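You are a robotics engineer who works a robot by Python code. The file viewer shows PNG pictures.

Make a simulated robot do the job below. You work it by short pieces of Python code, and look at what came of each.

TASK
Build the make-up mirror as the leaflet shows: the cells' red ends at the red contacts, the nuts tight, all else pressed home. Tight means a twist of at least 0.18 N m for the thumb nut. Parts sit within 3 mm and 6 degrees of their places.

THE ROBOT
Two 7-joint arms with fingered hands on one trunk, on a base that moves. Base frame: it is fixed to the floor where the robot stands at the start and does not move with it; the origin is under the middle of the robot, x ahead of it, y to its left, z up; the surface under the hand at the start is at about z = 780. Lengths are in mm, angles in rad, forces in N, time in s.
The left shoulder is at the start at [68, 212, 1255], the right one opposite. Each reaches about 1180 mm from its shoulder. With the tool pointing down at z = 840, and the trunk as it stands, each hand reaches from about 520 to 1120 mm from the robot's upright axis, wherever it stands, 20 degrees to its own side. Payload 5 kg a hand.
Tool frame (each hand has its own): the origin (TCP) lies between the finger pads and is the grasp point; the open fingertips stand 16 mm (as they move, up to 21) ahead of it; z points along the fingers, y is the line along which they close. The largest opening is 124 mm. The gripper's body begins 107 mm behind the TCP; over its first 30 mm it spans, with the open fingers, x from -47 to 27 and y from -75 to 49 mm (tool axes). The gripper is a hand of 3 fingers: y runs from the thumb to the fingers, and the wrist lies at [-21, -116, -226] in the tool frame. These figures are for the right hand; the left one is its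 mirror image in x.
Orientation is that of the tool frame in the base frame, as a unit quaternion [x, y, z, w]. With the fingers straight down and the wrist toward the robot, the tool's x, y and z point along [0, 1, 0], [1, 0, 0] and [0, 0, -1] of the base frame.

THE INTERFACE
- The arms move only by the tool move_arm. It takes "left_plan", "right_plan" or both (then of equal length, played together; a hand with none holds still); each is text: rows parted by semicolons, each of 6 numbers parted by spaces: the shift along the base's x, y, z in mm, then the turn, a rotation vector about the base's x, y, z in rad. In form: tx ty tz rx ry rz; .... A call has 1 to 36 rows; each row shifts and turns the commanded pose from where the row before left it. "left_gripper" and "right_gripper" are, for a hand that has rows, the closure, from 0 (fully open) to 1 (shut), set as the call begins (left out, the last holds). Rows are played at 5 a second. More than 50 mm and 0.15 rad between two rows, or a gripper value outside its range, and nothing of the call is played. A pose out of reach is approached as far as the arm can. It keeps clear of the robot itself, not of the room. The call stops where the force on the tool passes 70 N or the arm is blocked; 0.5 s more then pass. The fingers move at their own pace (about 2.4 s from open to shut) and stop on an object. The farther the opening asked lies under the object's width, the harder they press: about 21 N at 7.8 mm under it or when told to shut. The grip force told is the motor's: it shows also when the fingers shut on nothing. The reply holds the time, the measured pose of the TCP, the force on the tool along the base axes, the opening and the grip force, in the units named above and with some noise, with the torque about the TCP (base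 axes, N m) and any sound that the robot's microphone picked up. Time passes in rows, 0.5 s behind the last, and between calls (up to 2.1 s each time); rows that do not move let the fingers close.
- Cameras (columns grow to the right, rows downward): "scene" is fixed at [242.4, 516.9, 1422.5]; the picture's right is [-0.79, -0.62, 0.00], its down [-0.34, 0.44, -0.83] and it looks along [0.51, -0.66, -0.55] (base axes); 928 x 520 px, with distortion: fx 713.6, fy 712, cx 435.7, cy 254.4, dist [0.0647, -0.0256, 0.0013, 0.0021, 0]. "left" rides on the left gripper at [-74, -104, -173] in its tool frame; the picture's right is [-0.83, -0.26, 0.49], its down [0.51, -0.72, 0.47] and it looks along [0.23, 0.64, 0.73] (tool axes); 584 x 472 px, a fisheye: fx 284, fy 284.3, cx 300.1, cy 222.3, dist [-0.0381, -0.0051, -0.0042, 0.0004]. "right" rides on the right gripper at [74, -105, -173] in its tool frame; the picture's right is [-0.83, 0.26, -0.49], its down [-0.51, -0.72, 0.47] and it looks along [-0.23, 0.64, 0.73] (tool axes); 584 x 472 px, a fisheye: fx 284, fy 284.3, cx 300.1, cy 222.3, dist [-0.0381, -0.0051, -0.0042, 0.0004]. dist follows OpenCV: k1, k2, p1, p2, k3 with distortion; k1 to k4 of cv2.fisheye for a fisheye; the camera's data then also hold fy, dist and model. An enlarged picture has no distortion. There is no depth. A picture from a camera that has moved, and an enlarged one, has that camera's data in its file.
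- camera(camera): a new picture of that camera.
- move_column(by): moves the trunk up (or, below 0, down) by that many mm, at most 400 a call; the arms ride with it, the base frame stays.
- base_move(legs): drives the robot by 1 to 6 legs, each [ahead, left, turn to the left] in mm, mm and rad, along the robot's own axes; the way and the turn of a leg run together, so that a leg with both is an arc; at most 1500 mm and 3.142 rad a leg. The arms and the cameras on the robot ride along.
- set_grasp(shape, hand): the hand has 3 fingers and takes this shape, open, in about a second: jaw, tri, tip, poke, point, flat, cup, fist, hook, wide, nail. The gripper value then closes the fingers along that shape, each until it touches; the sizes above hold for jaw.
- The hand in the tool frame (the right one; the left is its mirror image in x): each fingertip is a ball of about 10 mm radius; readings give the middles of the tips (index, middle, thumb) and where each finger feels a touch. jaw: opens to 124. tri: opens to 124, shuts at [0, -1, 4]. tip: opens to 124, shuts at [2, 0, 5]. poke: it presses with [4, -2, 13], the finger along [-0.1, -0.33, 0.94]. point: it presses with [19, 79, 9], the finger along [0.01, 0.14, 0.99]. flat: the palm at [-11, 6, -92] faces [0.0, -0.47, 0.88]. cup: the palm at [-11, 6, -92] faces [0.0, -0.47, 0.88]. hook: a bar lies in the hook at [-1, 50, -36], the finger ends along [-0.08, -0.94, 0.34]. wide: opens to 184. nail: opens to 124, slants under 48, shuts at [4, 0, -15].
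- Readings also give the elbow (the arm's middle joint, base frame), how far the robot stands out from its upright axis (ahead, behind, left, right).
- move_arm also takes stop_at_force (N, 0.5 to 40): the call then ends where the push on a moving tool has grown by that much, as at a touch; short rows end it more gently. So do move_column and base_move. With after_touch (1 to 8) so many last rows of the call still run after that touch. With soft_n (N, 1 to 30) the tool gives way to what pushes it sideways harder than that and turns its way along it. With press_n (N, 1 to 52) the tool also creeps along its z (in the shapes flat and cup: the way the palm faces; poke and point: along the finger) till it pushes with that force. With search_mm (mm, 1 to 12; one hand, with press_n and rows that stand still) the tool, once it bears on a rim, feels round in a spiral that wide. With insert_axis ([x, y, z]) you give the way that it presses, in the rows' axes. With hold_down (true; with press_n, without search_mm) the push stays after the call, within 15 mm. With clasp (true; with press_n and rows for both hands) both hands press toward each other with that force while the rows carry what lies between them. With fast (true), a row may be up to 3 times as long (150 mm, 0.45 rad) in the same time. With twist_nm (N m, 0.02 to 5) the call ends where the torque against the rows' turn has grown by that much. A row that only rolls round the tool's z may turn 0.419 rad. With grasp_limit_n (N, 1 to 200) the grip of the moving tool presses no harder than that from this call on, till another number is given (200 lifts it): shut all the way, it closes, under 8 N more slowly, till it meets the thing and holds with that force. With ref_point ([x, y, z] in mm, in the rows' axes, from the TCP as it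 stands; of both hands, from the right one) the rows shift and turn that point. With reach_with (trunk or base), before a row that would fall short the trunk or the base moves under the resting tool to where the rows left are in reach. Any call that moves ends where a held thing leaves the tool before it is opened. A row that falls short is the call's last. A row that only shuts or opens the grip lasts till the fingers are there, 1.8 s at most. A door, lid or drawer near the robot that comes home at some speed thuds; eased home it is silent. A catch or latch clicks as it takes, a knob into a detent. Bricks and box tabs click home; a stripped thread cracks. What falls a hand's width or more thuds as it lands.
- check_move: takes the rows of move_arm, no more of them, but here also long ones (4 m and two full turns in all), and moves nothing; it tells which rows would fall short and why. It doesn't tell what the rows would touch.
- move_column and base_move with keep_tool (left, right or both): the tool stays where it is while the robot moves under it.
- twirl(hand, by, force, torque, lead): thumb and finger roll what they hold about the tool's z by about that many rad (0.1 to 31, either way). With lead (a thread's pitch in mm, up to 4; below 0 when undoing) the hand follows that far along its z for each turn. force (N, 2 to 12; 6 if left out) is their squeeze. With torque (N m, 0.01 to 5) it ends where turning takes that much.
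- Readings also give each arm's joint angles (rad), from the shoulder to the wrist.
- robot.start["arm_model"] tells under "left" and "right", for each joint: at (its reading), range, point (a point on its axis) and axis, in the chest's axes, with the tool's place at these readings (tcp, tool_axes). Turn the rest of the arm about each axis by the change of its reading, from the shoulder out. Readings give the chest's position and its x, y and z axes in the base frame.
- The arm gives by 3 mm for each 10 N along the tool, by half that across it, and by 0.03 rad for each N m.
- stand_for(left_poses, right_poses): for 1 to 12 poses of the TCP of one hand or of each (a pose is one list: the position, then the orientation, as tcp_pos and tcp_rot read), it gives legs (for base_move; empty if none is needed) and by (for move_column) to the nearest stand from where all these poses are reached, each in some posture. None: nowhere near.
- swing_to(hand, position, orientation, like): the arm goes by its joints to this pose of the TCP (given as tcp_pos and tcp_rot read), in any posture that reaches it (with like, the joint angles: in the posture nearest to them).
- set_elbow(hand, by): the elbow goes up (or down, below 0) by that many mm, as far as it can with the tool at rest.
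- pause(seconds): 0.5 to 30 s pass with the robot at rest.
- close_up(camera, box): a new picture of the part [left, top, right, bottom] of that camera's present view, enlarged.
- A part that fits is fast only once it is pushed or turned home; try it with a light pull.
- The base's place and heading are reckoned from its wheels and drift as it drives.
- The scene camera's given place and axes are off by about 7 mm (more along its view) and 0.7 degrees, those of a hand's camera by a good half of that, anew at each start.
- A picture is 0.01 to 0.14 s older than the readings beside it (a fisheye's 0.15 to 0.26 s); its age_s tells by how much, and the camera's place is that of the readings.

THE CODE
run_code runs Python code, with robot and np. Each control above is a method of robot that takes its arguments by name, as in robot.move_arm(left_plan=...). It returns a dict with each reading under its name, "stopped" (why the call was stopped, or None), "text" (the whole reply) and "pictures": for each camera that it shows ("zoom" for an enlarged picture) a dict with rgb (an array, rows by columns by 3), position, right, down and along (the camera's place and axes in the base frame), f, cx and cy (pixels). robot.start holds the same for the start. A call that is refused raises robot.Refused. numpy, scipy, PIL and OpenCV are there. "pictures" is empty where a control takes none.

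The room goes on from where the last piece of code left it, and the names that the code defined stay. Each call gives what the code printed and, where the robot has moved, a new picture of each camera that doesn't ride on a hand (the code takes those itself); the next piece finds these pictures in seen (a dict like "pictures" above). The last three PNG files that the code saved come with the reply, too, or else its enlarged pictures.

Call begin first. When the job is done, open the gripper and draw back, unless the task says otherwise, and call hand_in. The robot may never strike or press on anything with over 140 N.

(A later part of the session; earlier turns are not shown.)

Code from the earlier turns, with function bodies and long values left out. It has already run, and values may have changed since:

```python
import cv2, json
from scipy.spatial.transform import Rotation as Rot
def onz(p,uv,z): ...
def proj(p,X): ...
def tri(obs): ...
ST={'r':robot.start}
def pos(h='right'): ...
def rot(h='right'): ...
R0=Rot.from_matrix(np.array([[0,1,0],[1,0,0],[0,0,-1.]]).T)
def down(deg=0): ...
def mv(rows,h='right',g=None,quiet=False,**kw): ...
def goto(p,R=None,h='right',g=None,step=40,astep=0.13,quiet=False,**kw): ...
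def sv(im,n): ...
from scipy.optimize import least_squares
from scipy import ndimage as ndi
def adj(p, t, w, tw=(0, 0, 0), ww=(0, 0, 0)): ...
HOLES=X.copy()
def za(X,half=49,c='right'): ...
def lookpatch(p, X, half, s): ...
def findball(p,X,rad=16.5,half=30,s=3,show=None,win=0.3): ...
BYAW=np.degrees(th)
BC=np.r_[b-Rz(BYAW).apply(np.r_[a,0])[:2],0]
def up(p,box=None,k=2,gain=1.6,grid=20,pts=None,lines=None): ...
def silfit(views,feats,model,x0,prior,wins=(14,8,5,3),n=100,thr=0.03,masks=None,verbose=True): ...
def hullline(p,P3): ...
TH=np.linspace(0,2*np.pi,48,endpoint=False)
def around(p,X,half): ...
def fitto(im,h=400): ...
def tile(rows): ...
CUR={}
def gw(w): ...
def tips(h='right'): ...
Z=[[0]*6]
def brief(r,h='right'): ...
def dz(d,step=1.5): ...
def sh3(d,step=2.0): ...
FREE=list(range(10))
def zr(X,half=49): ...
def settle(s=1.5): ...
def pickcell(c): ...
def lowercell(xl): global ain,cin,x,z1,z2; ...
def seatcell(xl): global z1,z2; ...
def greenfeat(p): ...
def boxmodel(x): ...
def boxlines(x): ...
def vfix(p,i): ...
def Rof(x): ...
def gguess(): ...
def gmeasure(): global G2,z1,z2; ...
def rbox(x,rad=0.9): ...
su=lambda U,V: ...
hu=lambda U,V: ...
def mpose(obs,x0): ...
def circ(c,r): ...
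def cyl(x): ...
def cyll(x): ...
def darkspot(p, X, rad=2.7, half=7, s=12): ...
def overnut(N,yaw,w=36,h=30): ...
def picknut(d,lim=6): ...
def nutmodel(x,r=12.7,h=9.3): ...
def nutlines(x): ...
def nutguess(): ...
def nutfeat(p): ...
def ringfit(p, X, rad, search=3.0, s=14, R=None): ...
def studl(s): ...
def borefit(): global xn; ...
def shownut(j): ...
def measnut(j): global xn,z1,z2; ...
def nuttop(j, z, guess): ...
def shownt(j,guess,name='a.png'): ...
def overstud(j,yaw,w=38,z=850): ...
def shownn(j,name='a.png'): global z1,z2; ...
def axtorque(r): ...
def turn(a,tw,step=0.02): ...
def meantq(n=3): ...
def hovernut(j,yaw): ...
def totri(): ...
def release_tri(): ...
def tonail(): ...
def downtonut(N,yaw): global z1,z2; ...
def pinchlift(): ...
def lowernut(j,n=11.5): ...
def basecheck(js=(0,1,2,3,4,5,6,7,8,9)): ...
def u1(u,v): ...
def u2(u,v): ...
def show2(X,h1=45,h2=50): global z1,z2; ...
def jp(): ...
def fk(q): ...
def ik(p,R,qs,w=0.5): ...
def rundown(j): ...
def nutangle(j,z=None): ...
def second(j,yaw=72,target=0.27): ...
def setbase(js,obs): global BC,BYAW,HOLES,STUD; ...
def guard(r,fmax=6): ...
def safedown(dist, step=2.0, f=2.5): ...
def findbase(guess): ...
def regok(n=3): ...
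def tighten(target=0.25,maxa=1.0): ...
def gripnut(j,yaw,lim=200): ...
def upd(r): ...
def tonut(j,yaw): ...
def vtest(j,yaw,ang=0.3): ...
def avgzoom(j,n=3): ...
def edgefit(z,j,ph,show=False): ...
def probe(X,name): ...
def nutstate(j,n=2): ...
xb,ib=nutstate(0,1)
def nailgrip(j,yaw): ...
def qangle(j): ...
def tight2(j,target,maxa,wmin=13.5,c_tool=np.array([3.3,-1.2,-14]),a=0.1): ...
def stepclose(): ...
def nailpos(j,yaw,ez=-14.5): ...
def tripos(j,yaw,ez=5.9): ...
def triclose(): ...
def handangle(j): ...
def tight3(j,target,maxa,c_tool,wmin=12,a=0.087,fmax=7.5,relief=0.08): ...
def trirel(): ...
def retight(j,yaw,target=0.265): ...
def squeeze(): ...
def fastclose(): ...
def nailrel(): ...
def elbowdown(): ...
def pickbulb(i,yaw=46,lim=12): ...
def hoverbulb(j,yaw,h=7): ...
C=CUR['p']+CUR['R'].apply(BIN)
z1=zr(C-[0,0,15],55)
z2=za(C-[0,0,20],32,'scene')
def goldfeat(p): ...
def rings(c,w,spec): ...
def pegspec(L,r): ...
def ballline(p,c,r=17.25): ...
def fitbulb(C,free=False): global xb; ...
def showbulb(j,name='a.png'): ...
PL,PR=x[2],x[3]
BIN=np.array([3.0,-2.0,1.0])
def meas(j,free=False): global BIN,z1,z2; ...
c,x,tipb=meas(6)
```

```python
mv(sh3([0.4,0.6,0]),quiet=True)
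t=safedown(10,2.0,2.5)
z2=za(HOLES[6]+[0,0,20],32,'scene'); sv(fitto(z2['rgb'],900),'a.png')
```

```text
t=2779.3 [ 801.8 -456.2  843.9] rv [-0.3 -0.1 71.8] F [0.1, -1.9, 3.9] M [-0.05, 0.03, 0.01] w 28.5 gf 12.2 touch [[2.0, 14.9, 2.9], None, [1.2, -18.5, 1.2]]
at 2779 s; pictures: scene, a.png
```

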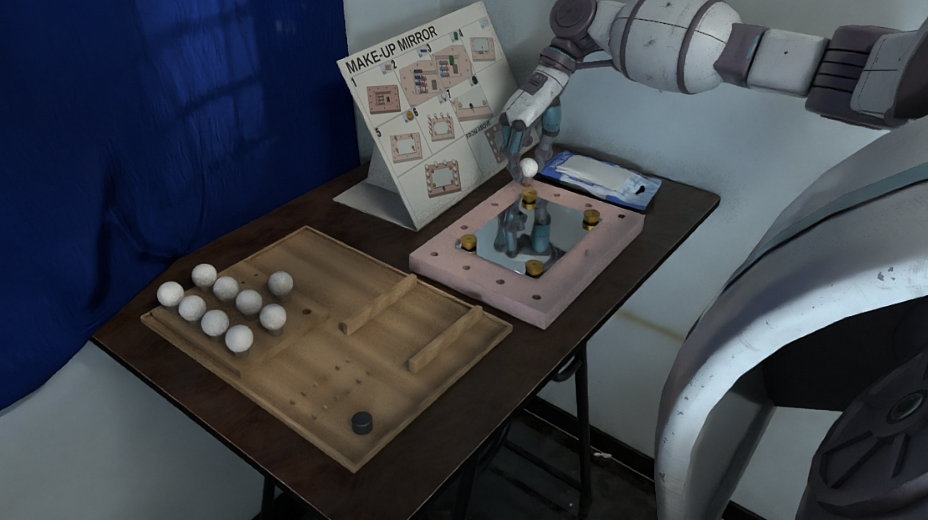

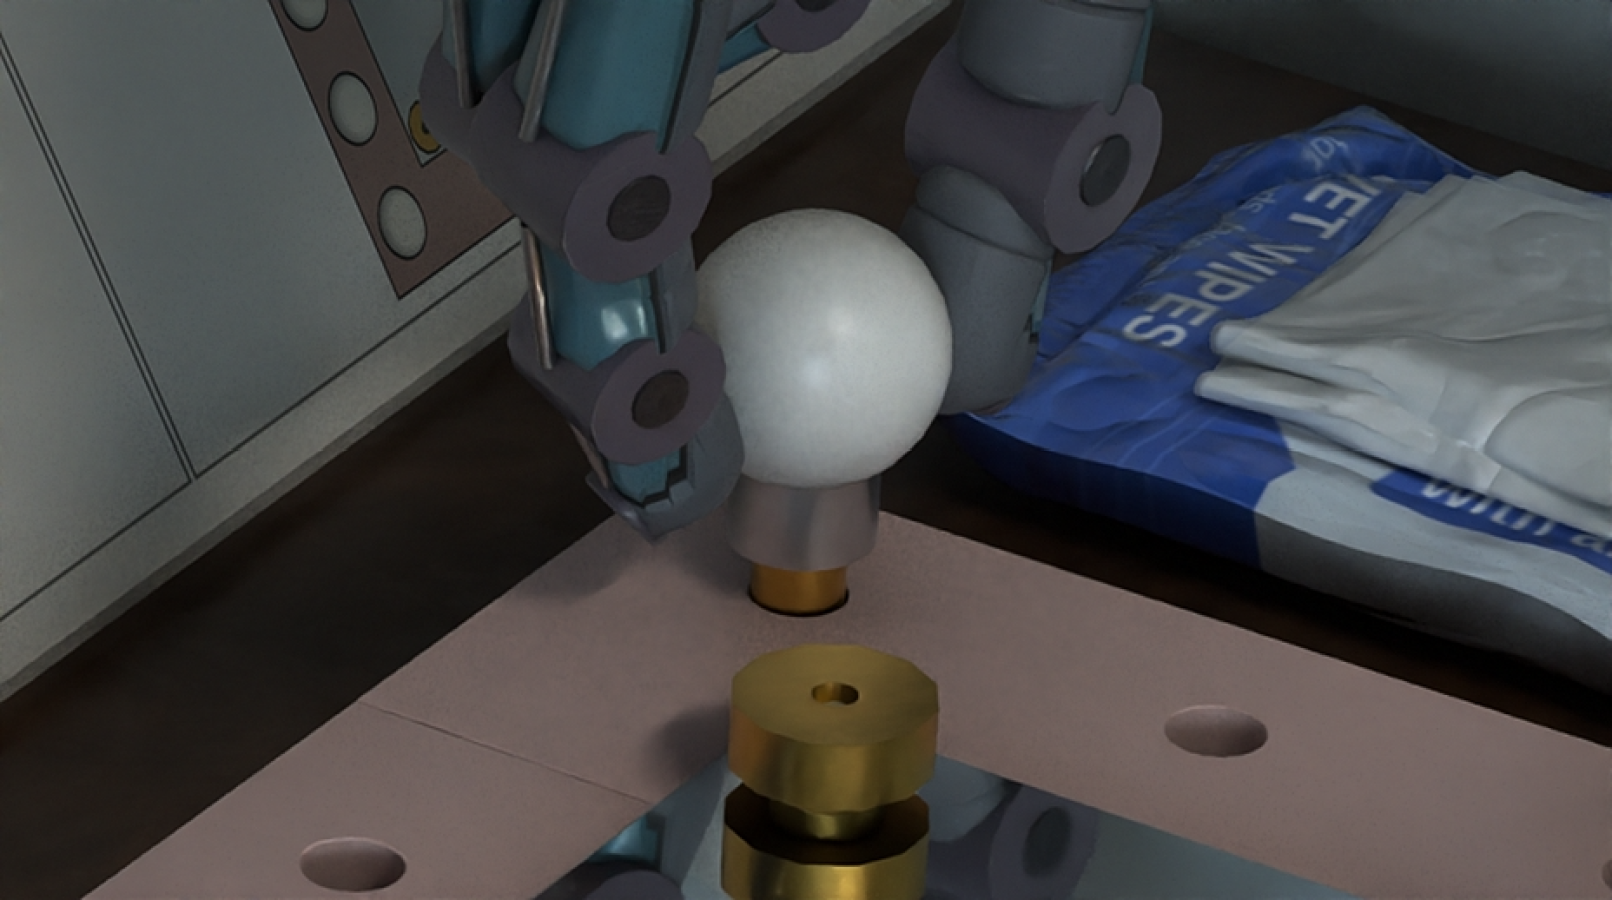

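```python
r=mv(sh3([0,-0.6,0])+Z*3)
r=mv(Z*7,press_n=8,insert_axis=[0,0,-1])
z2=za(HOLES[6]+[0,0,20],32,'scene'); sv(fitto(z2['rgb'],600),'a.png')
```

```text
t=2780.1 [ 801.5 -458.2  841.6] rv [-0.3 -0.1 71.8] F [0.4, 0.0, 3.0] M [-0.01, 0.01, 0.02] w 28.5 gf 11.8 touch [[2.1, 15.6, 3.5], None, [1.4, -18.4, 1.5]]
t=2781.7 [ 803.2 -458.   838.4] rv [-0.3 -0.1 71.9] F [1.0, -0.3, 5.9] M [0.02, 0.01, 0.03] w 28.7 gf 12.4 touch [[2.0, 15.0, 2.8], None, [1.3, -17.3, -0.7]]
at 2782 s; pictures: scene, a.png
```

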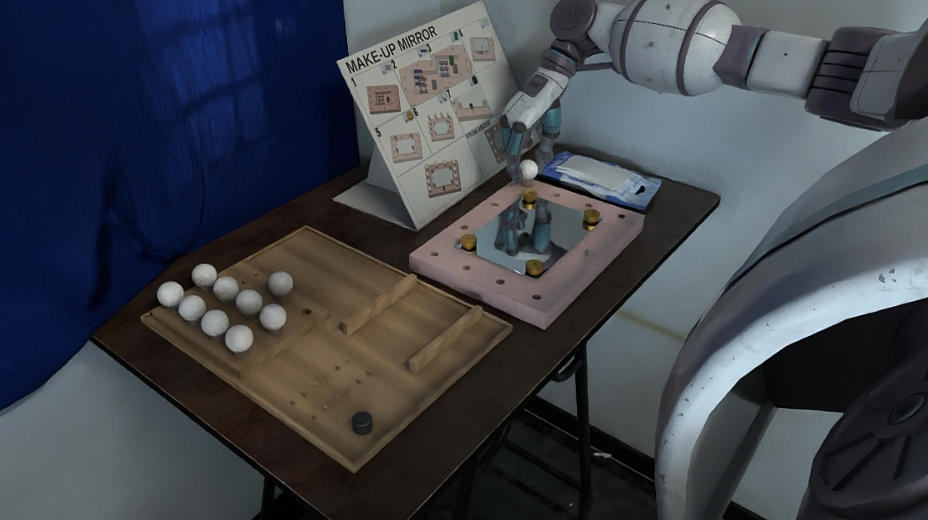

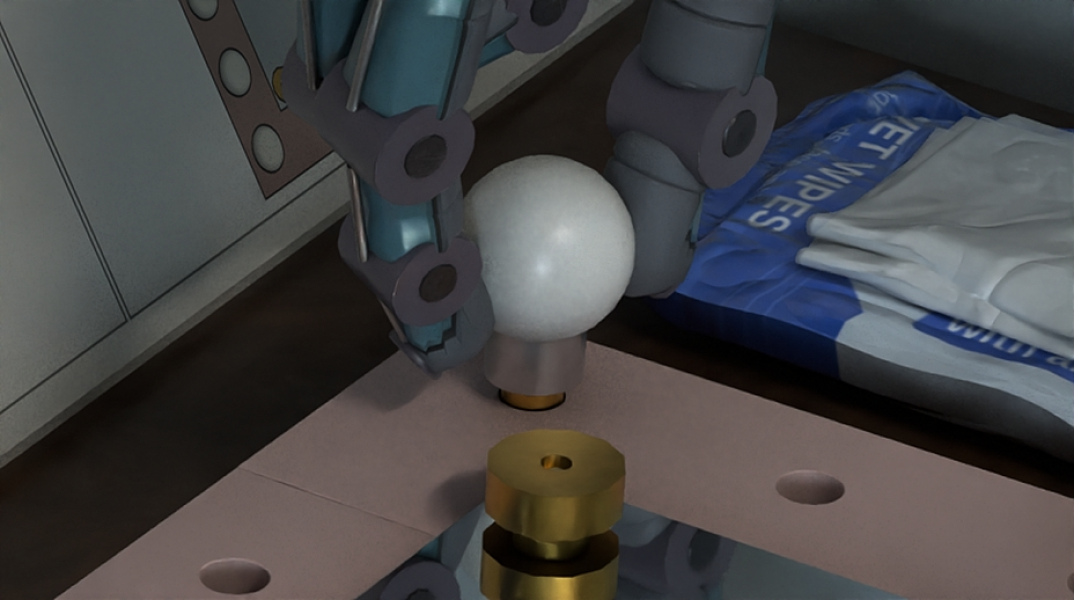

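```python
r=mv(Z*7,press_n=10,insert_axis=[0,0,-1])
z2=za(HOLES[6]+[0,0,20],32,'scene'); a=fitto(z2['rgb'],500)
r=mv(Z*7,press_n=13,insert_axis=[0,0,-1])
z2=za(HOLES[6]+[0,0,20],32,'scene'); sv(np.vstack([a,fitto(z2['rgb'],500)]),'a.png')
```

```text
t=2783.3 [ 801.4 -456.7  827.7] rv [ 0.  -0.3 71.8] F [-0.2, 2.9, 9.0] M [0.11, -0.01, 0.0] w 17.8 gf 12.5 touch [[4.8, 12.0, 7.4], None, [0.9, -12.7, -3.9]]
t=2784.9 [ 801.3 -456.8  827.6] rv [ 0.  -0.3 71.8] F [0.0, 2.7, 12.5] M [0.25, -0.02, 0.0] w 17.5 gf 11.6 touch [[5.1, 12.6, 9.1], None, [1.9, -11.8, -3.4]]
at 2785 s; pictures: scene, a.png
```

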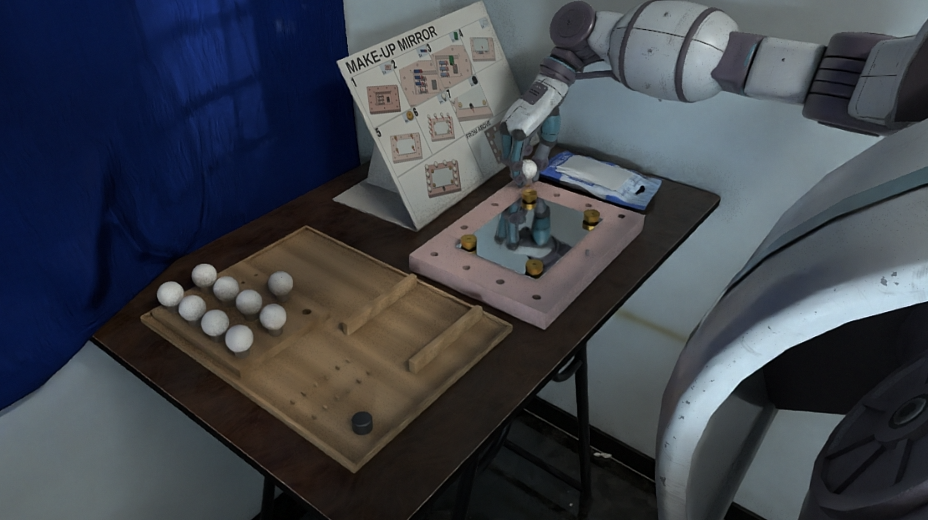

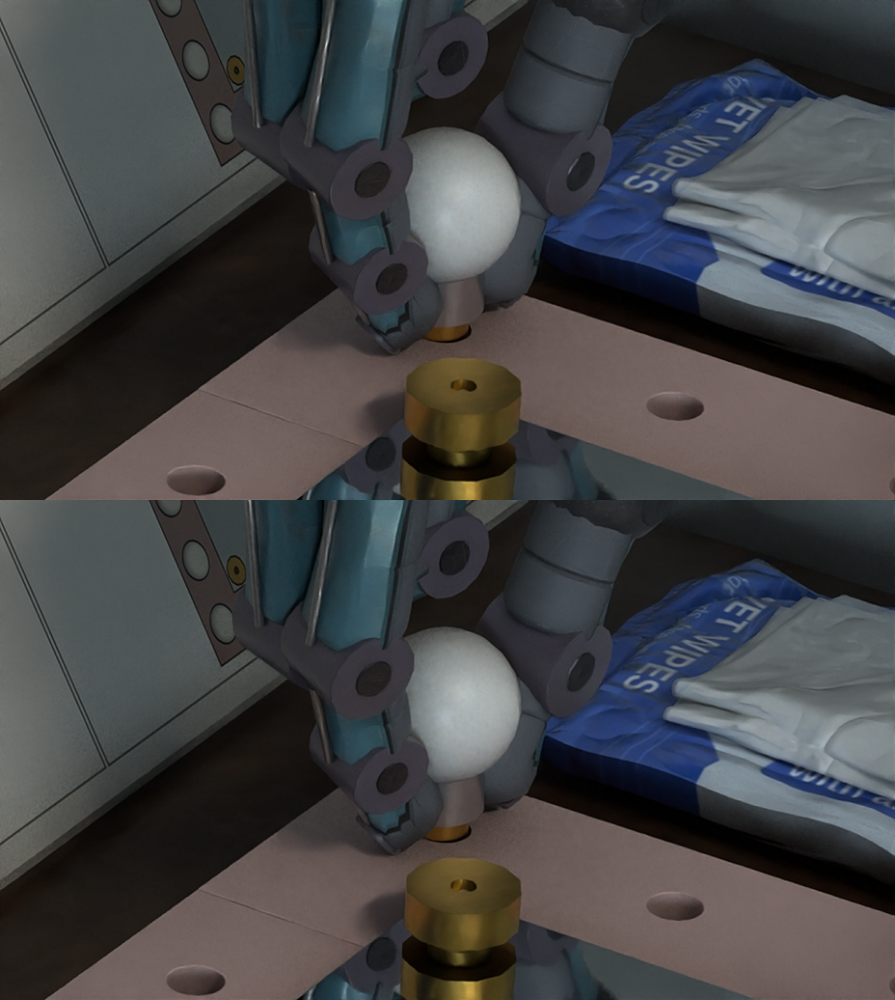

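```python
r=mv(dz(3,1.5)+Z*3,g=gw(30))
r=mv(Z*5,g=gw(46))
print(tips())
r=guard(mv(dz(50,3),stop_at_force=4))
settle(1.0)
p=regok()
z2=za(HOLES[6]+[0,0,20],32,'scene'); z1=zr(HOLES[6]+[0,0,20],55)
sv(np.hstack([fitto(z1['rgb'],500),fitto(z2['rgb'],500)]),'a.png')
```

```text
t=2786.4 [ 801.1 -458.8  827.2] rv [ 0.  -0.3 71.8] F [-1.4, -3.6, 9.6] M [0.19, -0.01, 0.05] w 34.1 gf 0.0 touch [[5.3, 28.1, 16.1], [-6.7, 2.6, -30.9], None]
t=2788.8 [ 801.4 -459.7  828.8] rv [ 0.1 -0.4 71.8] F [-0.2, 0.6, 1.3] M [0.03, -0.01, -0.01] w 45.7 gf 0.1 touch None
[[  0.9  33.1   4.8]
 [-12.8  -4.2 -57.3]
 [  0.  -34.5   4.6]]
t=2789.7 [ 801.4 -459.5  827.9] rv [-0.3 -0.4 71.8] F [0.7, 0.2, 2.6] M [0.04, -0.02, -0.02] w 45.7 gf 0.1 touch [[5.0, 35.4, 17.3], [-6.2, 4.7, -30.5], None]
    >> stopped in row 2 (right hand): the force on the tool changed by as much as was asked
reg [2, 4, 5, 7, 8, 9] [-0.6   0.89  0.73] [ 0.02 -0.01 -0.01] rms 0.13
at 2791 s; pictures: scene, a.png
```

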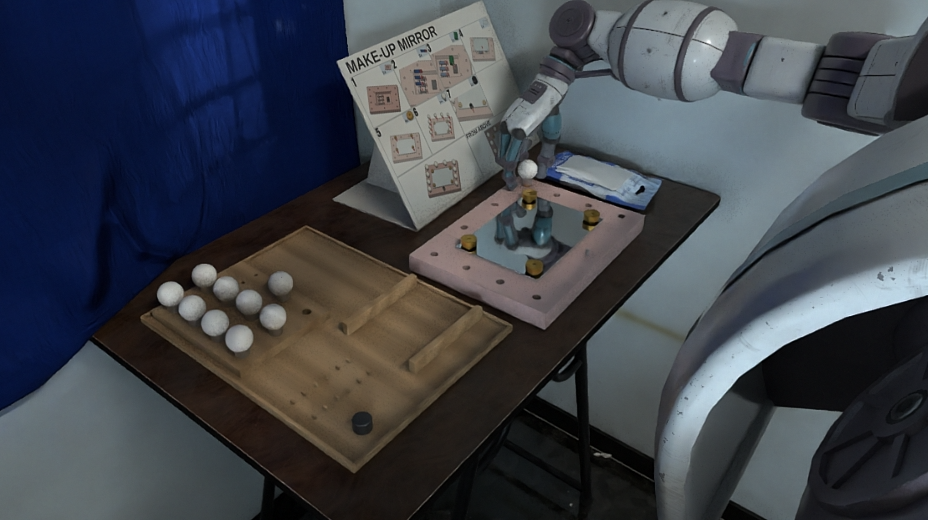

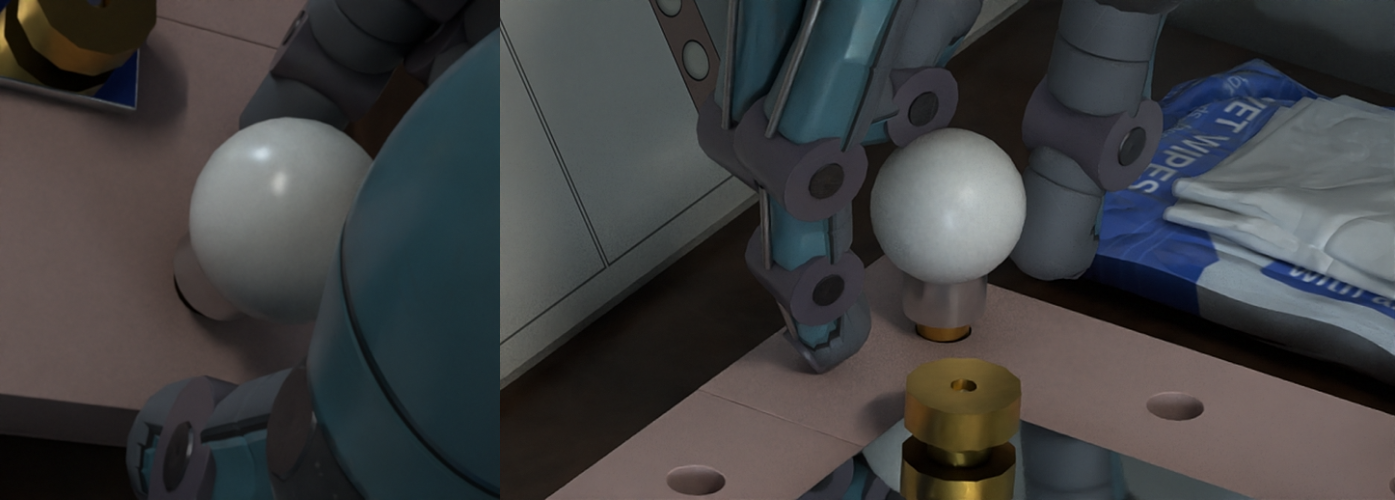

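```python
r=guard(mv(dz(8,1.5)+Z*1),4)
r=guard(mv(dz(45,5)+Z*2),4)
print(tips())
settle(1.0)
z2=za(HOLES[6]+[0,0,35],45,'scene')
b=findball(z2,HOLES[6]+[0,0,30],17.25,26); print(b, onz(z2,proj(z2,b[0]),840))
sv(fitto(z2['rgb'],600),'a.png')
z=findbase(np.r_[BC[:2],BYAW]); print(BC,np.degrees(BYAW))
```

```text
t=2792.2 [ 801.2 -458.3  834.8] rv [-0.1  0.1 71.8] F [0.7, -0.3, -0.1] M [-0.01, 0.0, 0.01] w 45.6 gf 0.1 touch None
t=2794.5 [ 800.9 -459.5  880.3] rv [-0.1  0.1 71.8] F [0.6, -0.2, 0.0] M [-0.01, -0.01, -0.01] w 45.6 gf 0.1 touch None
[[  0.7  32.9   5.1]
 [-12.8  -4.2 -57.3]
 [  0.  -34.5   4.6]]
(array([ 797.94, -457.31,  840.84]), np.float64(17.273010259863657), np.float64(0.0812813614007375), 0.8934093117713928) [ 798.74 -458.71  840.  ]
holes [0, 1, 4, 7, 8, 9]
base [ 707.26 -322.84    0.  ] 0.017781239961371233 moved [ 2.3 -2.3] 1.18 res 0.31
[ 707.26 -322.84    0.  ] 1.0187900042959346
at 2796 s; pictures: scene, a.png
```

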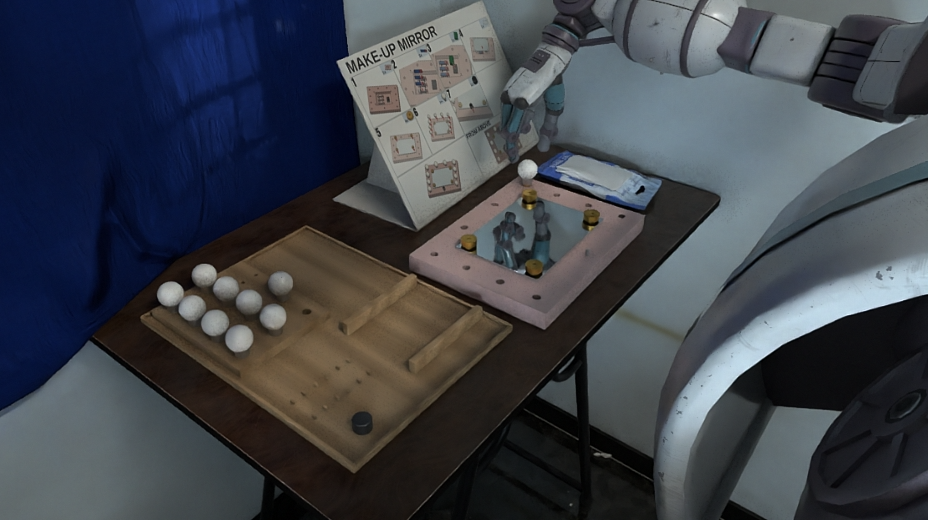

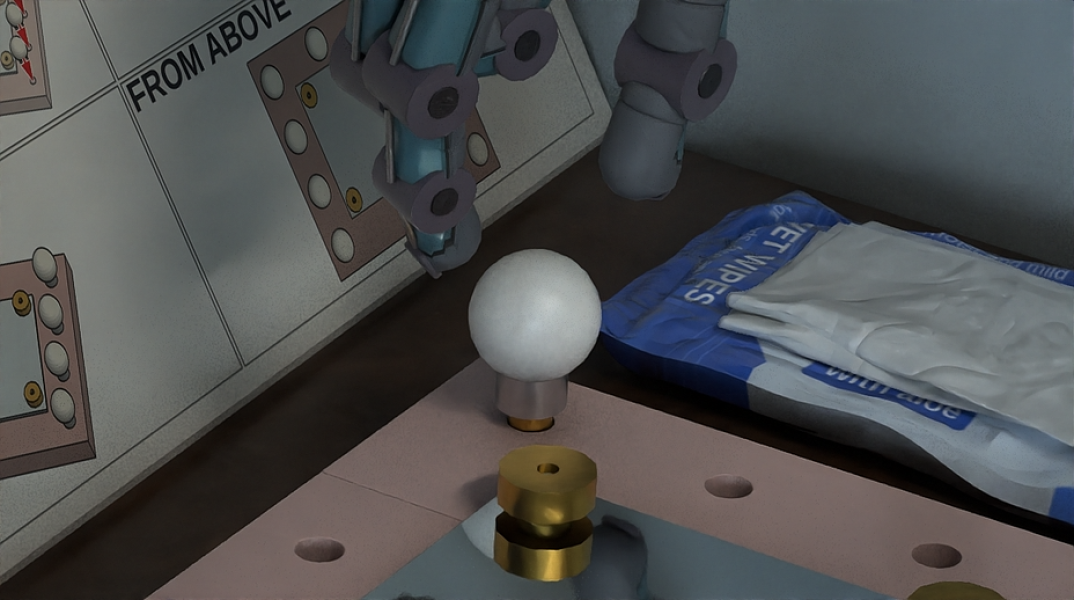

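```python
r=guard(mv(dz(3,1.5)+Z*6,g=1.0,grasp_limit_n=12),4); print(tips())
settle(0.5)
regok()
mid=(tips()[0]+tips()[2])/2; M=CUR['p']+CUR['R'].apply(mid); d=HOLES[6]-M; print(mid,M,d)
guard(mv(sh3([d[0],d[1],-5],2)+Z*2),3)
t=safedown(10,2.0,2.5)
z2=za(HOLES[6]+[0,0,35],45,'scene'); z1=zr(HOLES[6]+[0,0,40],55)
sv(np.hstack([fitto(z1['rgb'],500),fitto(z2['rgb'],500)]),'a.png')
```

```text
t=2797.6 [ 800.9 -460.8  882.7] rv [-0.1  0.1 71.8] F [-0.7, 0.4, 0.1] M [-0.02, -0.01, 0.02] w 0.1 gf 7.3 touch None
[[  4.1   7.2   5.8]
 [-12.8  -4.2 -57.3]
 [  0.   -9.8   3.8]]
reg [3, 5, 7, 8, 9] [-0.66  1.1   1.41] [-0.   -0.01 -0.04] rms 0.11
[ 1.45 -2.05  4.1 ] [ 798.57 -459.24  879.33] [ -1.51   1.98 -69.42]
t=2799.9 [ 801.2 -458.2  878.6] rv [-0.1  0.1 71.8] F [0.4, 0.8, 0.4] M [-0.02, 0.0, -0.06] w 0.1 gf 12.6 touch None
t=2803.0 [ 800.3 -456.4  871.8] rv [-0.1  0.1 71.8] F [-1.5, -1.1, 0.9] M [-0.01, 0.0, 0.0] w 0.1 gf 9.5 touch None
    >> stopped in row 3 (right hand): the force on the tool changed by as much as was asked
at 2803 s; pictures: scene, a.png
```

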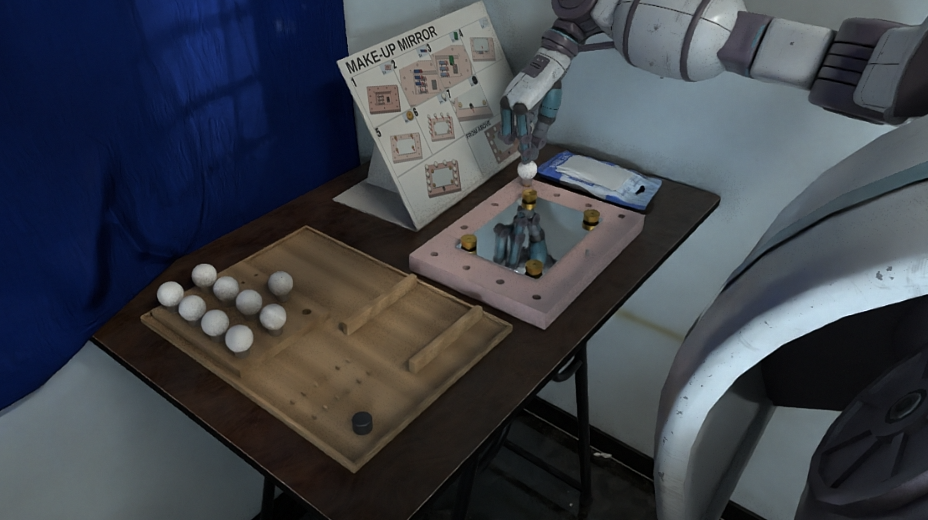

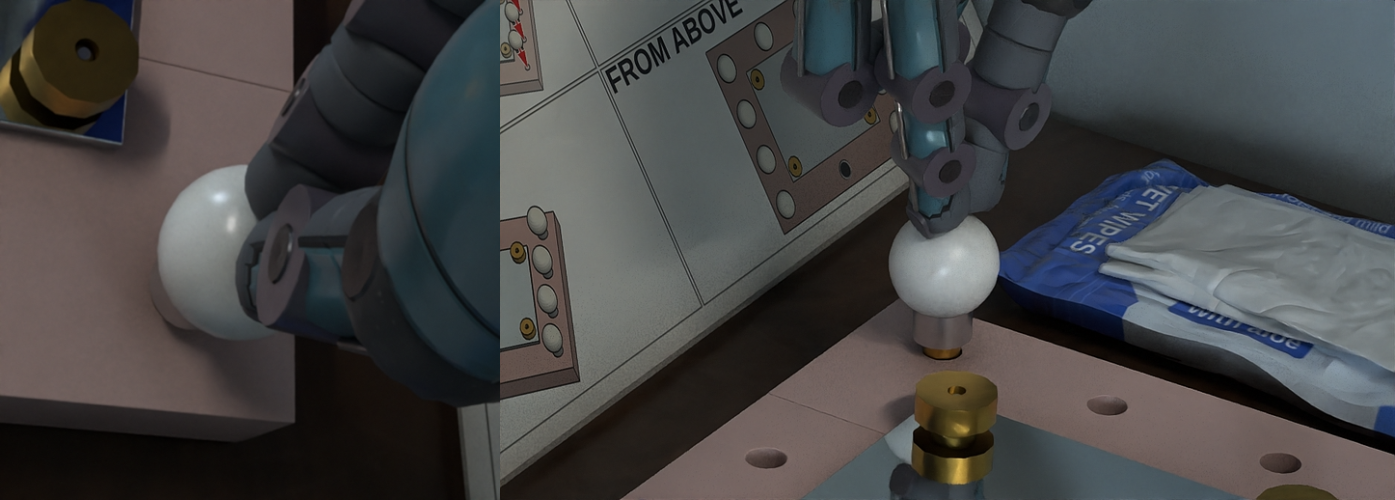

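```python
def bulbz(j,z=None):
    # height of the glass centre, from the scene camera, given that it stands over hole j
    if z is None: z=za(HOLES[j]+[0,0,28],32,'scene')
    b=findball(z,HOLES[j]+[0,0,28],17.25,26); o=z['position']; v=b[0]-o; v/=np.linalg.norm(v)
    s=((HOLES[j]-o)[:2]@v[:2])/(v[:2]@v[:2]); X=o+s*v
    return X-HOLES[j],b[1:],z
ims=[]
for F in (8,14):
    r=mv(Z*7,press_n=F,insert_axis=[0,0,-1]); d,b,z=bulbz(6); print(d.round(2),np.round(b,2)); ims.append(fitto(z['rgb'],450))
    if r['right_tcp_pos'][2]<862: break
sv(np.vstack(ims),'a.png')
```

```text
t=2804.9 [ 799.5 -455.6  870.8] rv [-0.3  0.1 71.8] F [-0.8, -0.3, 7.4] M [0.01, 0.0, 0.01] w 0.1 gf 5.1 touch None
[ 0.54  0.31 30.  ] [17.25  0.14  0.8 ]
   SOUND 2806.5 heard: snap
t=2806.5 [ 800.1 -455.3  865.4] rv [-0.2  0.  71.8] F [-0.9, -0.5, 12.6] M [0.01, 0.02, -0.03] w 0.1 gf 5.1 touch None
    >> heard: snap
[ 0.38  0.21 25.72] [17.26  0.19  0.76]
at 2807 s; pictures: scene, a.png
```

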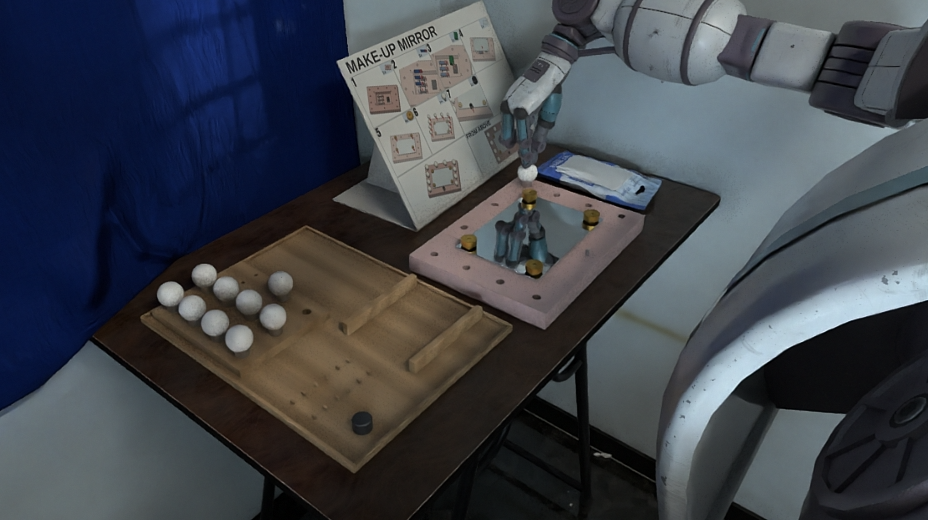

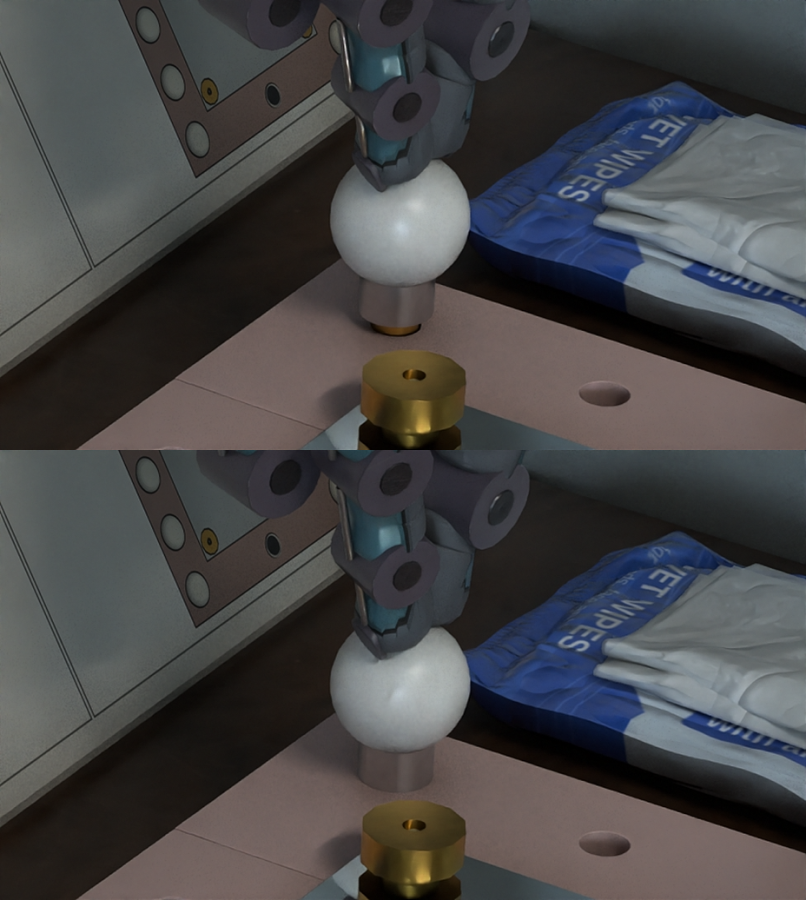

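```python
FREE.remove(6); SEAT={6:25.72}
def leave():
    guard(mv(dz(8,2)),4); y=np.degrees((rot()*R0.inv()).as_rotvec()[2])
    guard(goto([pos()[0],pos()[1],920],None,step=15,quiet=True))
    guard(goto([760,-160,925],down((y+46)/2),step=30,astep=0.1,quiet=True)); jp()
leave()
BIN=np.array([2.7,-2.3,1.2])
pickbulb(9)
hoverbulb(7,80,h=7); jp()
c,x,tipb=meas(7)
```

```text
t=2807.8 [ 800.6 -456.5  867. ] rv [-0.2  0.3 71.8] F [-0.5, -0.6, 1.2] M [-0.02, -0.01, 0.01] w 0.1 gf 7.1 touch None
[1.121, 1.084, -0.656, 1.918, 1.497, -1.164, -0.44] [340.8, -497.4, 1078.7]
ball [911.7  15.6 825.3] [17.21  0.08  0.9 ] d [  0.9   1.1 -32.2]
t=2827.0 [912.1  16.8 827.9] rv [-0.2 -0.5 45.9] F [0.4, 0.8, 0.3] M [0.02, -0.01, 0.01] w 29.6 gf 12.1 touch [[2.1, 17.7, 3.1], None, [-0.1, -16.6, 2.5]]
t=2830.2 [915.1  16.8 846.3] rv [-0.2 -0.5 45.8] F [-0.9, 0.1, 0.0] M [0.0, -0.04, -0.01] w 29.0 gf 11.7 touch [[2.1, 17.2, 2.9], None, [-0.6, -16.4, 3.3]]
t=2832.1 [914.5  16.9 903.2] rv [-0.2 -0.4 45.8] F [-0.3, -0.5, -1.0] M [0.01, 0.02, 0.0] w 29.0 gf 12.3 touch [[1.4, 17.3, 3.6], None, [-0.4, -17.1, 3.3]]
t=2841.5 [ 739.7 -459.5  855. ] rv [ 0.1  0.1 79.8] F [0.3, -0.8, 0.4] M [0.0, 0.0, 0.01] w 29.0 gf 11.7 touch [[2.3, 17.6, 3.1], None, [-0.3, -16.9, 3.2]]
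[1.035, 1.19, -0.562, 1.307, 1.895, -1.47, -1.489] [303.0, -520.7, 1106.2]
reg [2, 8, 9] [-0.2   1.83  1.22] [-0.    0.   -0.06] rms 0.19
 ball [16.54  0.38  0.66] [16.69  1.24  0.58] err 2.79
centre [ 734.01 -461.17  855.41] tilt [4.19 1.13] tip-hole [-3.9  -1.1   6.86] BIN [ 4.09 -3.64  1.08]
at 2841 s; pictures: scene, a.png
```

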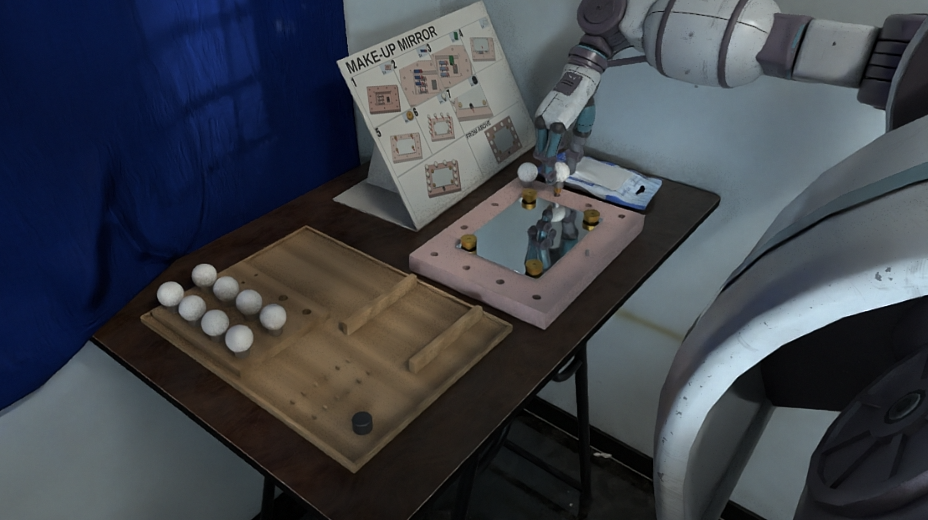

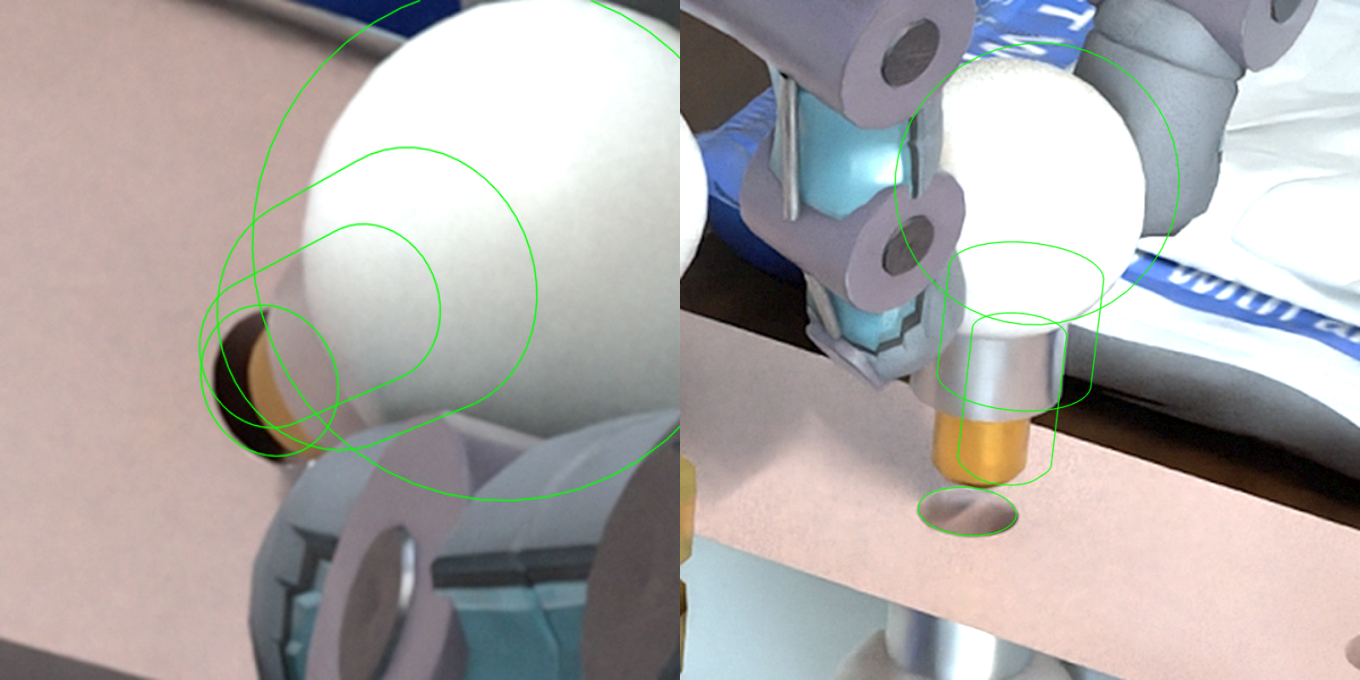

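```python
def findball2(p,X,rad=17.25,half=28,s=4,rng=7):
    X=np.array(X,float); im,a,b=lookpatch(p,X,half,s); f=im.astype(float)
    g=ndi.gaussian_filter(np.log(f[...,2]*0.6+f[...,1]*0.4+8),1.0)
    gy,gx=np.gradient(g); k=rad*s; th=np.linspace(0,2*np.pi,120,endpoint=False); cs,sn=np.cos(th),np.sin(th)
    o=np.arange(-rng*s,rng*s+1,1.0); CX,CY=np.meshgrid(half*s+o,half*s+o)
    U=CX[...,None]+k*cs; V=CY[...,None]+k*sn
    GX=ndi.map_coordinates(gx,[V,U],order=1,mode='nearest'); GY=ndi.map_coordinates(gy,[V,U],order=1,mode='nearest')
    gr=-(GX*cs+GY*sn); gt=np.abs(-GX*sn+GY*cs); sc=np.clip((gr-2.5*gt)/0.04,0,1).mean(-1)
    i=np.unravel_index(sc.argmax(),sc.shape); c=np.array([CX[i],CY[i]]); S=sc[i]
    for it in range(3):
        rs=k+np.arange(-1.0,1.01,0.05)*s; U=c[0]+np.outer(cs,rs); V=c[1]+np.outer(sn,rs)
        d=-np.gradient(ndi.map_coordinates(g,[V,U],order=3,mode='nearest'),axis=1)/(0.05*s); j=d.argmax(1); n=np.arange(len(th))
        ok=(j>1)&(j<len(rs)-2)&(d[n,j]>0.02); pts=np.c_[U[n,j],V[n,j]][ok]
        oo=least_squares(lambda x:np.hypot(*(pts-x).T)-k,c,loss='cauchy',f_scale=0.12*s); c=oo.x
    inl=np.abs(oo.fun)<0.3*s
    return X+(c[0]/s-half)*a+(c[1]/s-half)*b,int(inl.sum()),float(np.sqrt(np.mean(oo.fun[inl]**2))/s),float(S)
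def fitbulb(C,free=False):
    global xb
    a=findball2(z1,C); b=findball2(z2,C)
    c,e=tri([(z1,proj(z1,a[0])),(z2,proj(z2,b[0]))])
    a=findball2(z1,c,rng=2); b=findball2(z2,c,rng=2)
    c,e=tri([(z1,proj(z1,a[0])),(z2,proj(z2,b[0]))]); print(' ball',np.round(a[1:],2),np.round(b[1:],2),'err',np.round(e[0],2))
    masks=[]
    for p in (z1,z2):
        m=np.ones(p['rgb'].shape[:2],np.uint8)
        for P in (ballline(p,c,18.0),hullline(p,rings(c,[0,0],[(9.9,10),(9.9,26.8)]))): cv2.fillConvexPoly(m,proj(p,P).round().astype(np.int32),0)
        masks.append(m)
    x=silfit([z1,z2],[goldfeat(z1),goldfeat(z2)],lambda x:rings(c,x[:2],pegspec(x[2],x[3])),[0,0,PL,PR],[2,2,3,0.5] if free else [4,4,0.02,0.02],wins=(16,9,5,3),n=200,thr=0.06,masks=masks,verbose=free)
    xb=np.r_[c,x[:2]]; tipb=rings(c,x[:2],[(0,x[2])])[0]
    return c,x,tipb,(a,b,e)
C=CUR['p']+CUR['R'].apply([2,-1.5,1.5]); c,x,tipb,o=fitbulb(C,True); print(c,x,tipb-HOLES[7],CUR['R'].inv().apply(c-CUR['p'])); showbulb(7)
```

```text
 ball [70.    0.09  0.51] [58.    0.12  0.48] err 0.51
fit [ 0.65  1.53 38.33  5.73] n [45, 85] medres 0.41
[ 738.13 -459.56  853.24] [ 0.65  1.53 38.33  5.73] [-0.04 -1.89  5.01] [ 0.33 -1.32  3.25]
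at 2841 s; pictures: a.png
```

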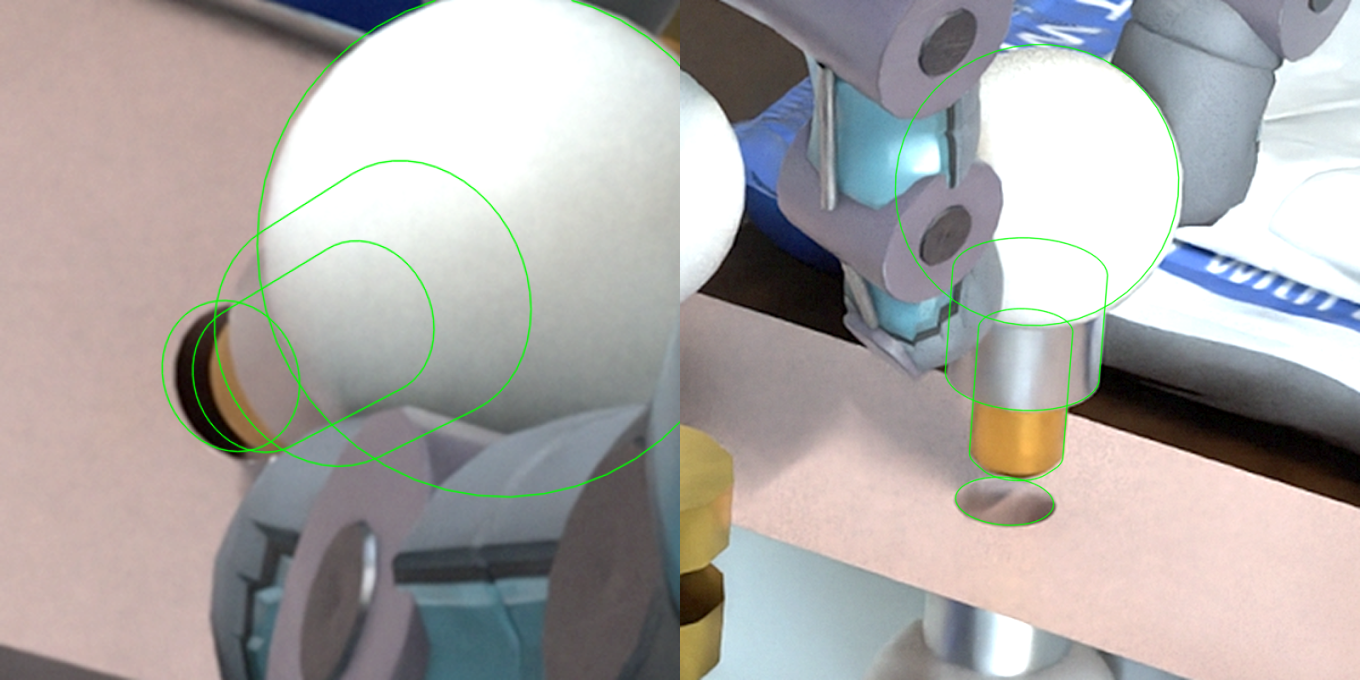

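```python
def holearc(p,X,rad=6.1,rng=3.0,s=8):
    half=rad+rng+2; gq=np.arange(-half,half+1e-6,1/s); XX,YY=np.meshgrid(gq,gq); P=X+np.stack([XX,YY,0*XX],-1)
    uv=proj(p,P.reshape(-1,3)).astype(np.float32).reshape(XX.shape+(2,)); f=cv2.remap(np.ascontiguousarray(p['rgb']),uv[...,0],uv[...,1],cv2.INTER_CUBIC).astype(float)
    g=ndi.gaussian_filter(f.mean(-1),1.0); g/=np.percentile(g,75); gy,gx=np.gradient(g); k=rad*s
    th=np.linspace(0,2*np.pi,90,endpoint=False); cs,sn=np.cos(th),np.sin(th); c0=half*s
    o=np.arange(-rng*s,rng*s+1,1.0); CX,CY=np.meshgrid(c0+o,c0+o); U=CX[...,None]+k*cs; V=CY[...,None]+k*sn
    GX=ndi.map_coordinates(gx,[V,U],order=1); GY=ndi.map_coordinates(gy,[V,U],order=1); gr=GX*cs+GY*sn; gt=np.abs(-GX*sn+GY*cs)
    out=ndi.map_coordinates(g,[V+0.7*s*sn,U+0.7*s*cs],order=1); Rr=ndi.map_coordinates(f[...,2]/(f[...,0]+1),[V+0.7*s*sn,U+0.7*s*cs],order=1)
    sc=(np.clip((gr-2*gt)/0.08,0,1)*(out>0.55)*(Rr>0.6)).mean(-1); i=np.unravel_index(sc.argmax(),sc.shape); c=np.array([CX[i],CY[i]])
    for it in range(2):
        rs=k+np.arange(-0.7,0.71,0.05)*s; U=c[0]+np.outer(cs,rs); V=c[1]+np.outer(sn,rs)
        d=np.gradient(ndi.map_coordinates(g,[V,U],order=3),axis=1)/(0.05*s); j=d.argmax(1); n=np.arange(len(th))
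        ok=(j>1)&(j<len(rs)-2)&(d[n,j]>0.03); pts=np.c_[U[n,j],V[n,j]][ok]
        oo=least_squares(lambda x:np.hypot(*(pts-x).T)-k,c,loss='cauchy',f_scale=0.1*s); c=oo.x
    inl=np.abs(oo.fun)<0.25*s
    return np.r_[(c-c0)/s,0],int(inl.sum()),float(sc[i])
def tie(p,j):
    d,n,sc=holearc(p,HOLES[j]); print(' tie',d.round(2),n,round(sc,2))
    return adj(p,np.zeros(3),np.zeros(3),-d,np.zeros(3)) if n>=22 and sc>0.2 else p
z1=tie(z1,7); z2=tie(z2,7)
c,x,tipb,o=fitbulb(C,True); print(c,x,tipb-HOLES[7],CUR['R'].inv().apply(c-CUR['p'])); showbulb(7)
```

```text
tie [ 1.15 -0.29  0.  ] 52 0.51
 tie [-0.42  0.29  0.  ] 52 0.51
 ball [68.    0.09  0.51] [55.    0.11  0.49] err 0.14
fit [ 0.23  1.   37.94  6.05] n [49, 84] medres 0.70
[ 737.6  -459.09  853.4 ] [ 0.23  1.   37.94  6.05] [-0.21 -1.69  5.55] [ 0.93 -0.95  3.09]
at 2841 s; pictures: a.png
```

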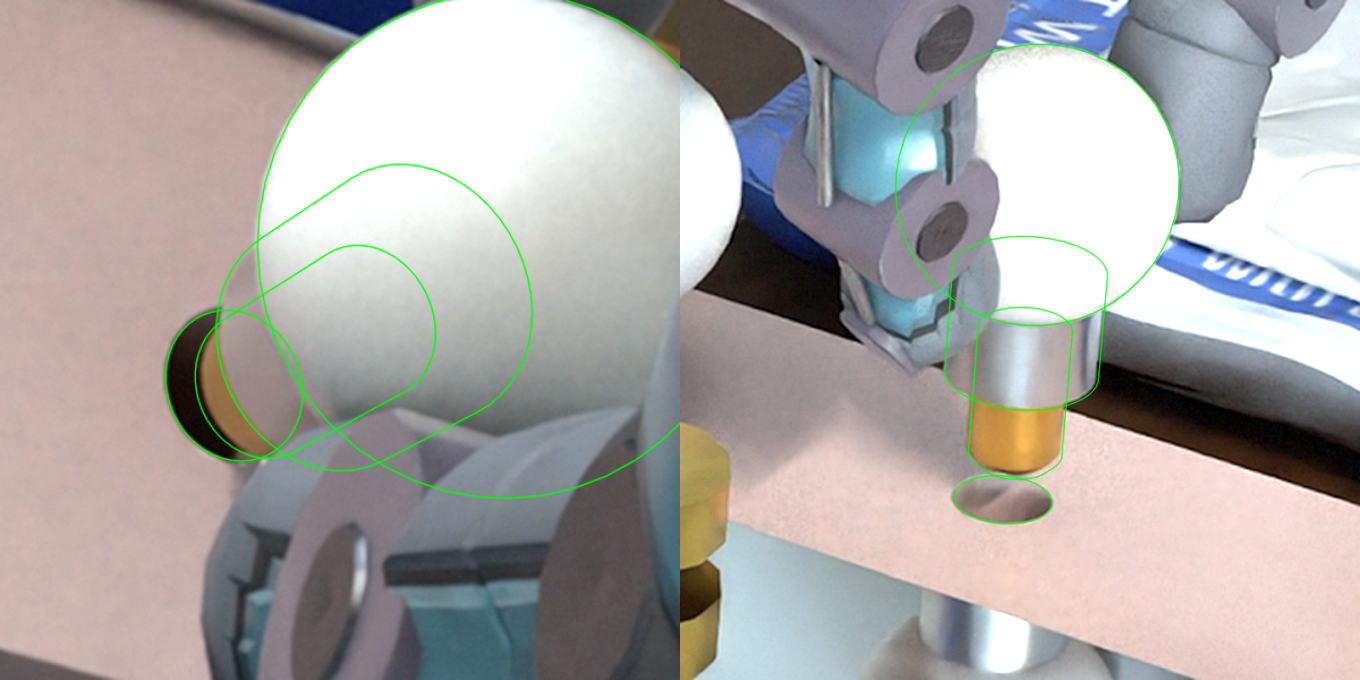

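```python
PL=38.0
def meas(j,free=False):
    global z1,z2,BIN
    regok(); C=CUR['p']+CUR['R'].apply(BIN); z1=tie(zr(C-[0,0,15],55),j); z2=tie(za(C-[0,0,20],32,'scene'),j); c,x,tipb,o=fitbulb(C,free)
    assert o[0][1]>35 and o[1][1]>30 and o[2][0]<1.0, 'bad fit'
    BIN=CUR['R'].inv().apply(c-CUR['p'])
    print('centre',c.round(2),'tilt',np.round(x[:2],2),'tip-hole',(tipb-HOLES[j]).round(2),'BIN',BIN.round(2)); showbulb(j)
    return c,x,tipb
def bulbz(j,z=None,h=28):
    if z is None: z=za(HOLES[j]+[0,0,28],32,'scene')
    b=findball2(z,HOLES[j]+[0,0,h]); o=z['position']; v=b[0]-o; v/=np.linalg.norm(v)
    s=((HOLES[j]-o)[:2]@v[:2])/(v[:2]@v[:2]); X=o+s*v
    return X-HOLES[j],b[1:],z
def insert(j,tipb):
    e=tipb-HOLES[j]; assert e[2]>1.5
    guard(mv(sh3([-e[0],-e[1],0],1.0)+sh3([0,0,-(e[2]-2.0)],1.5)+Z*2,quiet=True),2.5)
    safedown(9,3.0,2.5)
    d,b,z=bulbz(j,h=32); print('bulb over hole',d.round(2),np.round(b,2)); sv(fitto(z['rgb'],500),'b.png'); return d
d=insert(7,tipb)
```

```text
t=2847.6 [ 739.7 -457.1  846.4] rv [ 0.1  0.3 79.8] F [-0.4, -1.1, 0.5] M [-0.01, 0.04, 0.01] w 29.0 gf 12.5 touch [[2.4, 16.8, 3.1], None, [-0.3, -17.1, 1.6]]
    >> stopped in row 5 (right hand): the force on the tool changed by as much as was asked
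bulb over hole [ 0.95  0.48 34.24] [54.    0.12  0.48]
at 2848 s; pictures: scene, b.png
```

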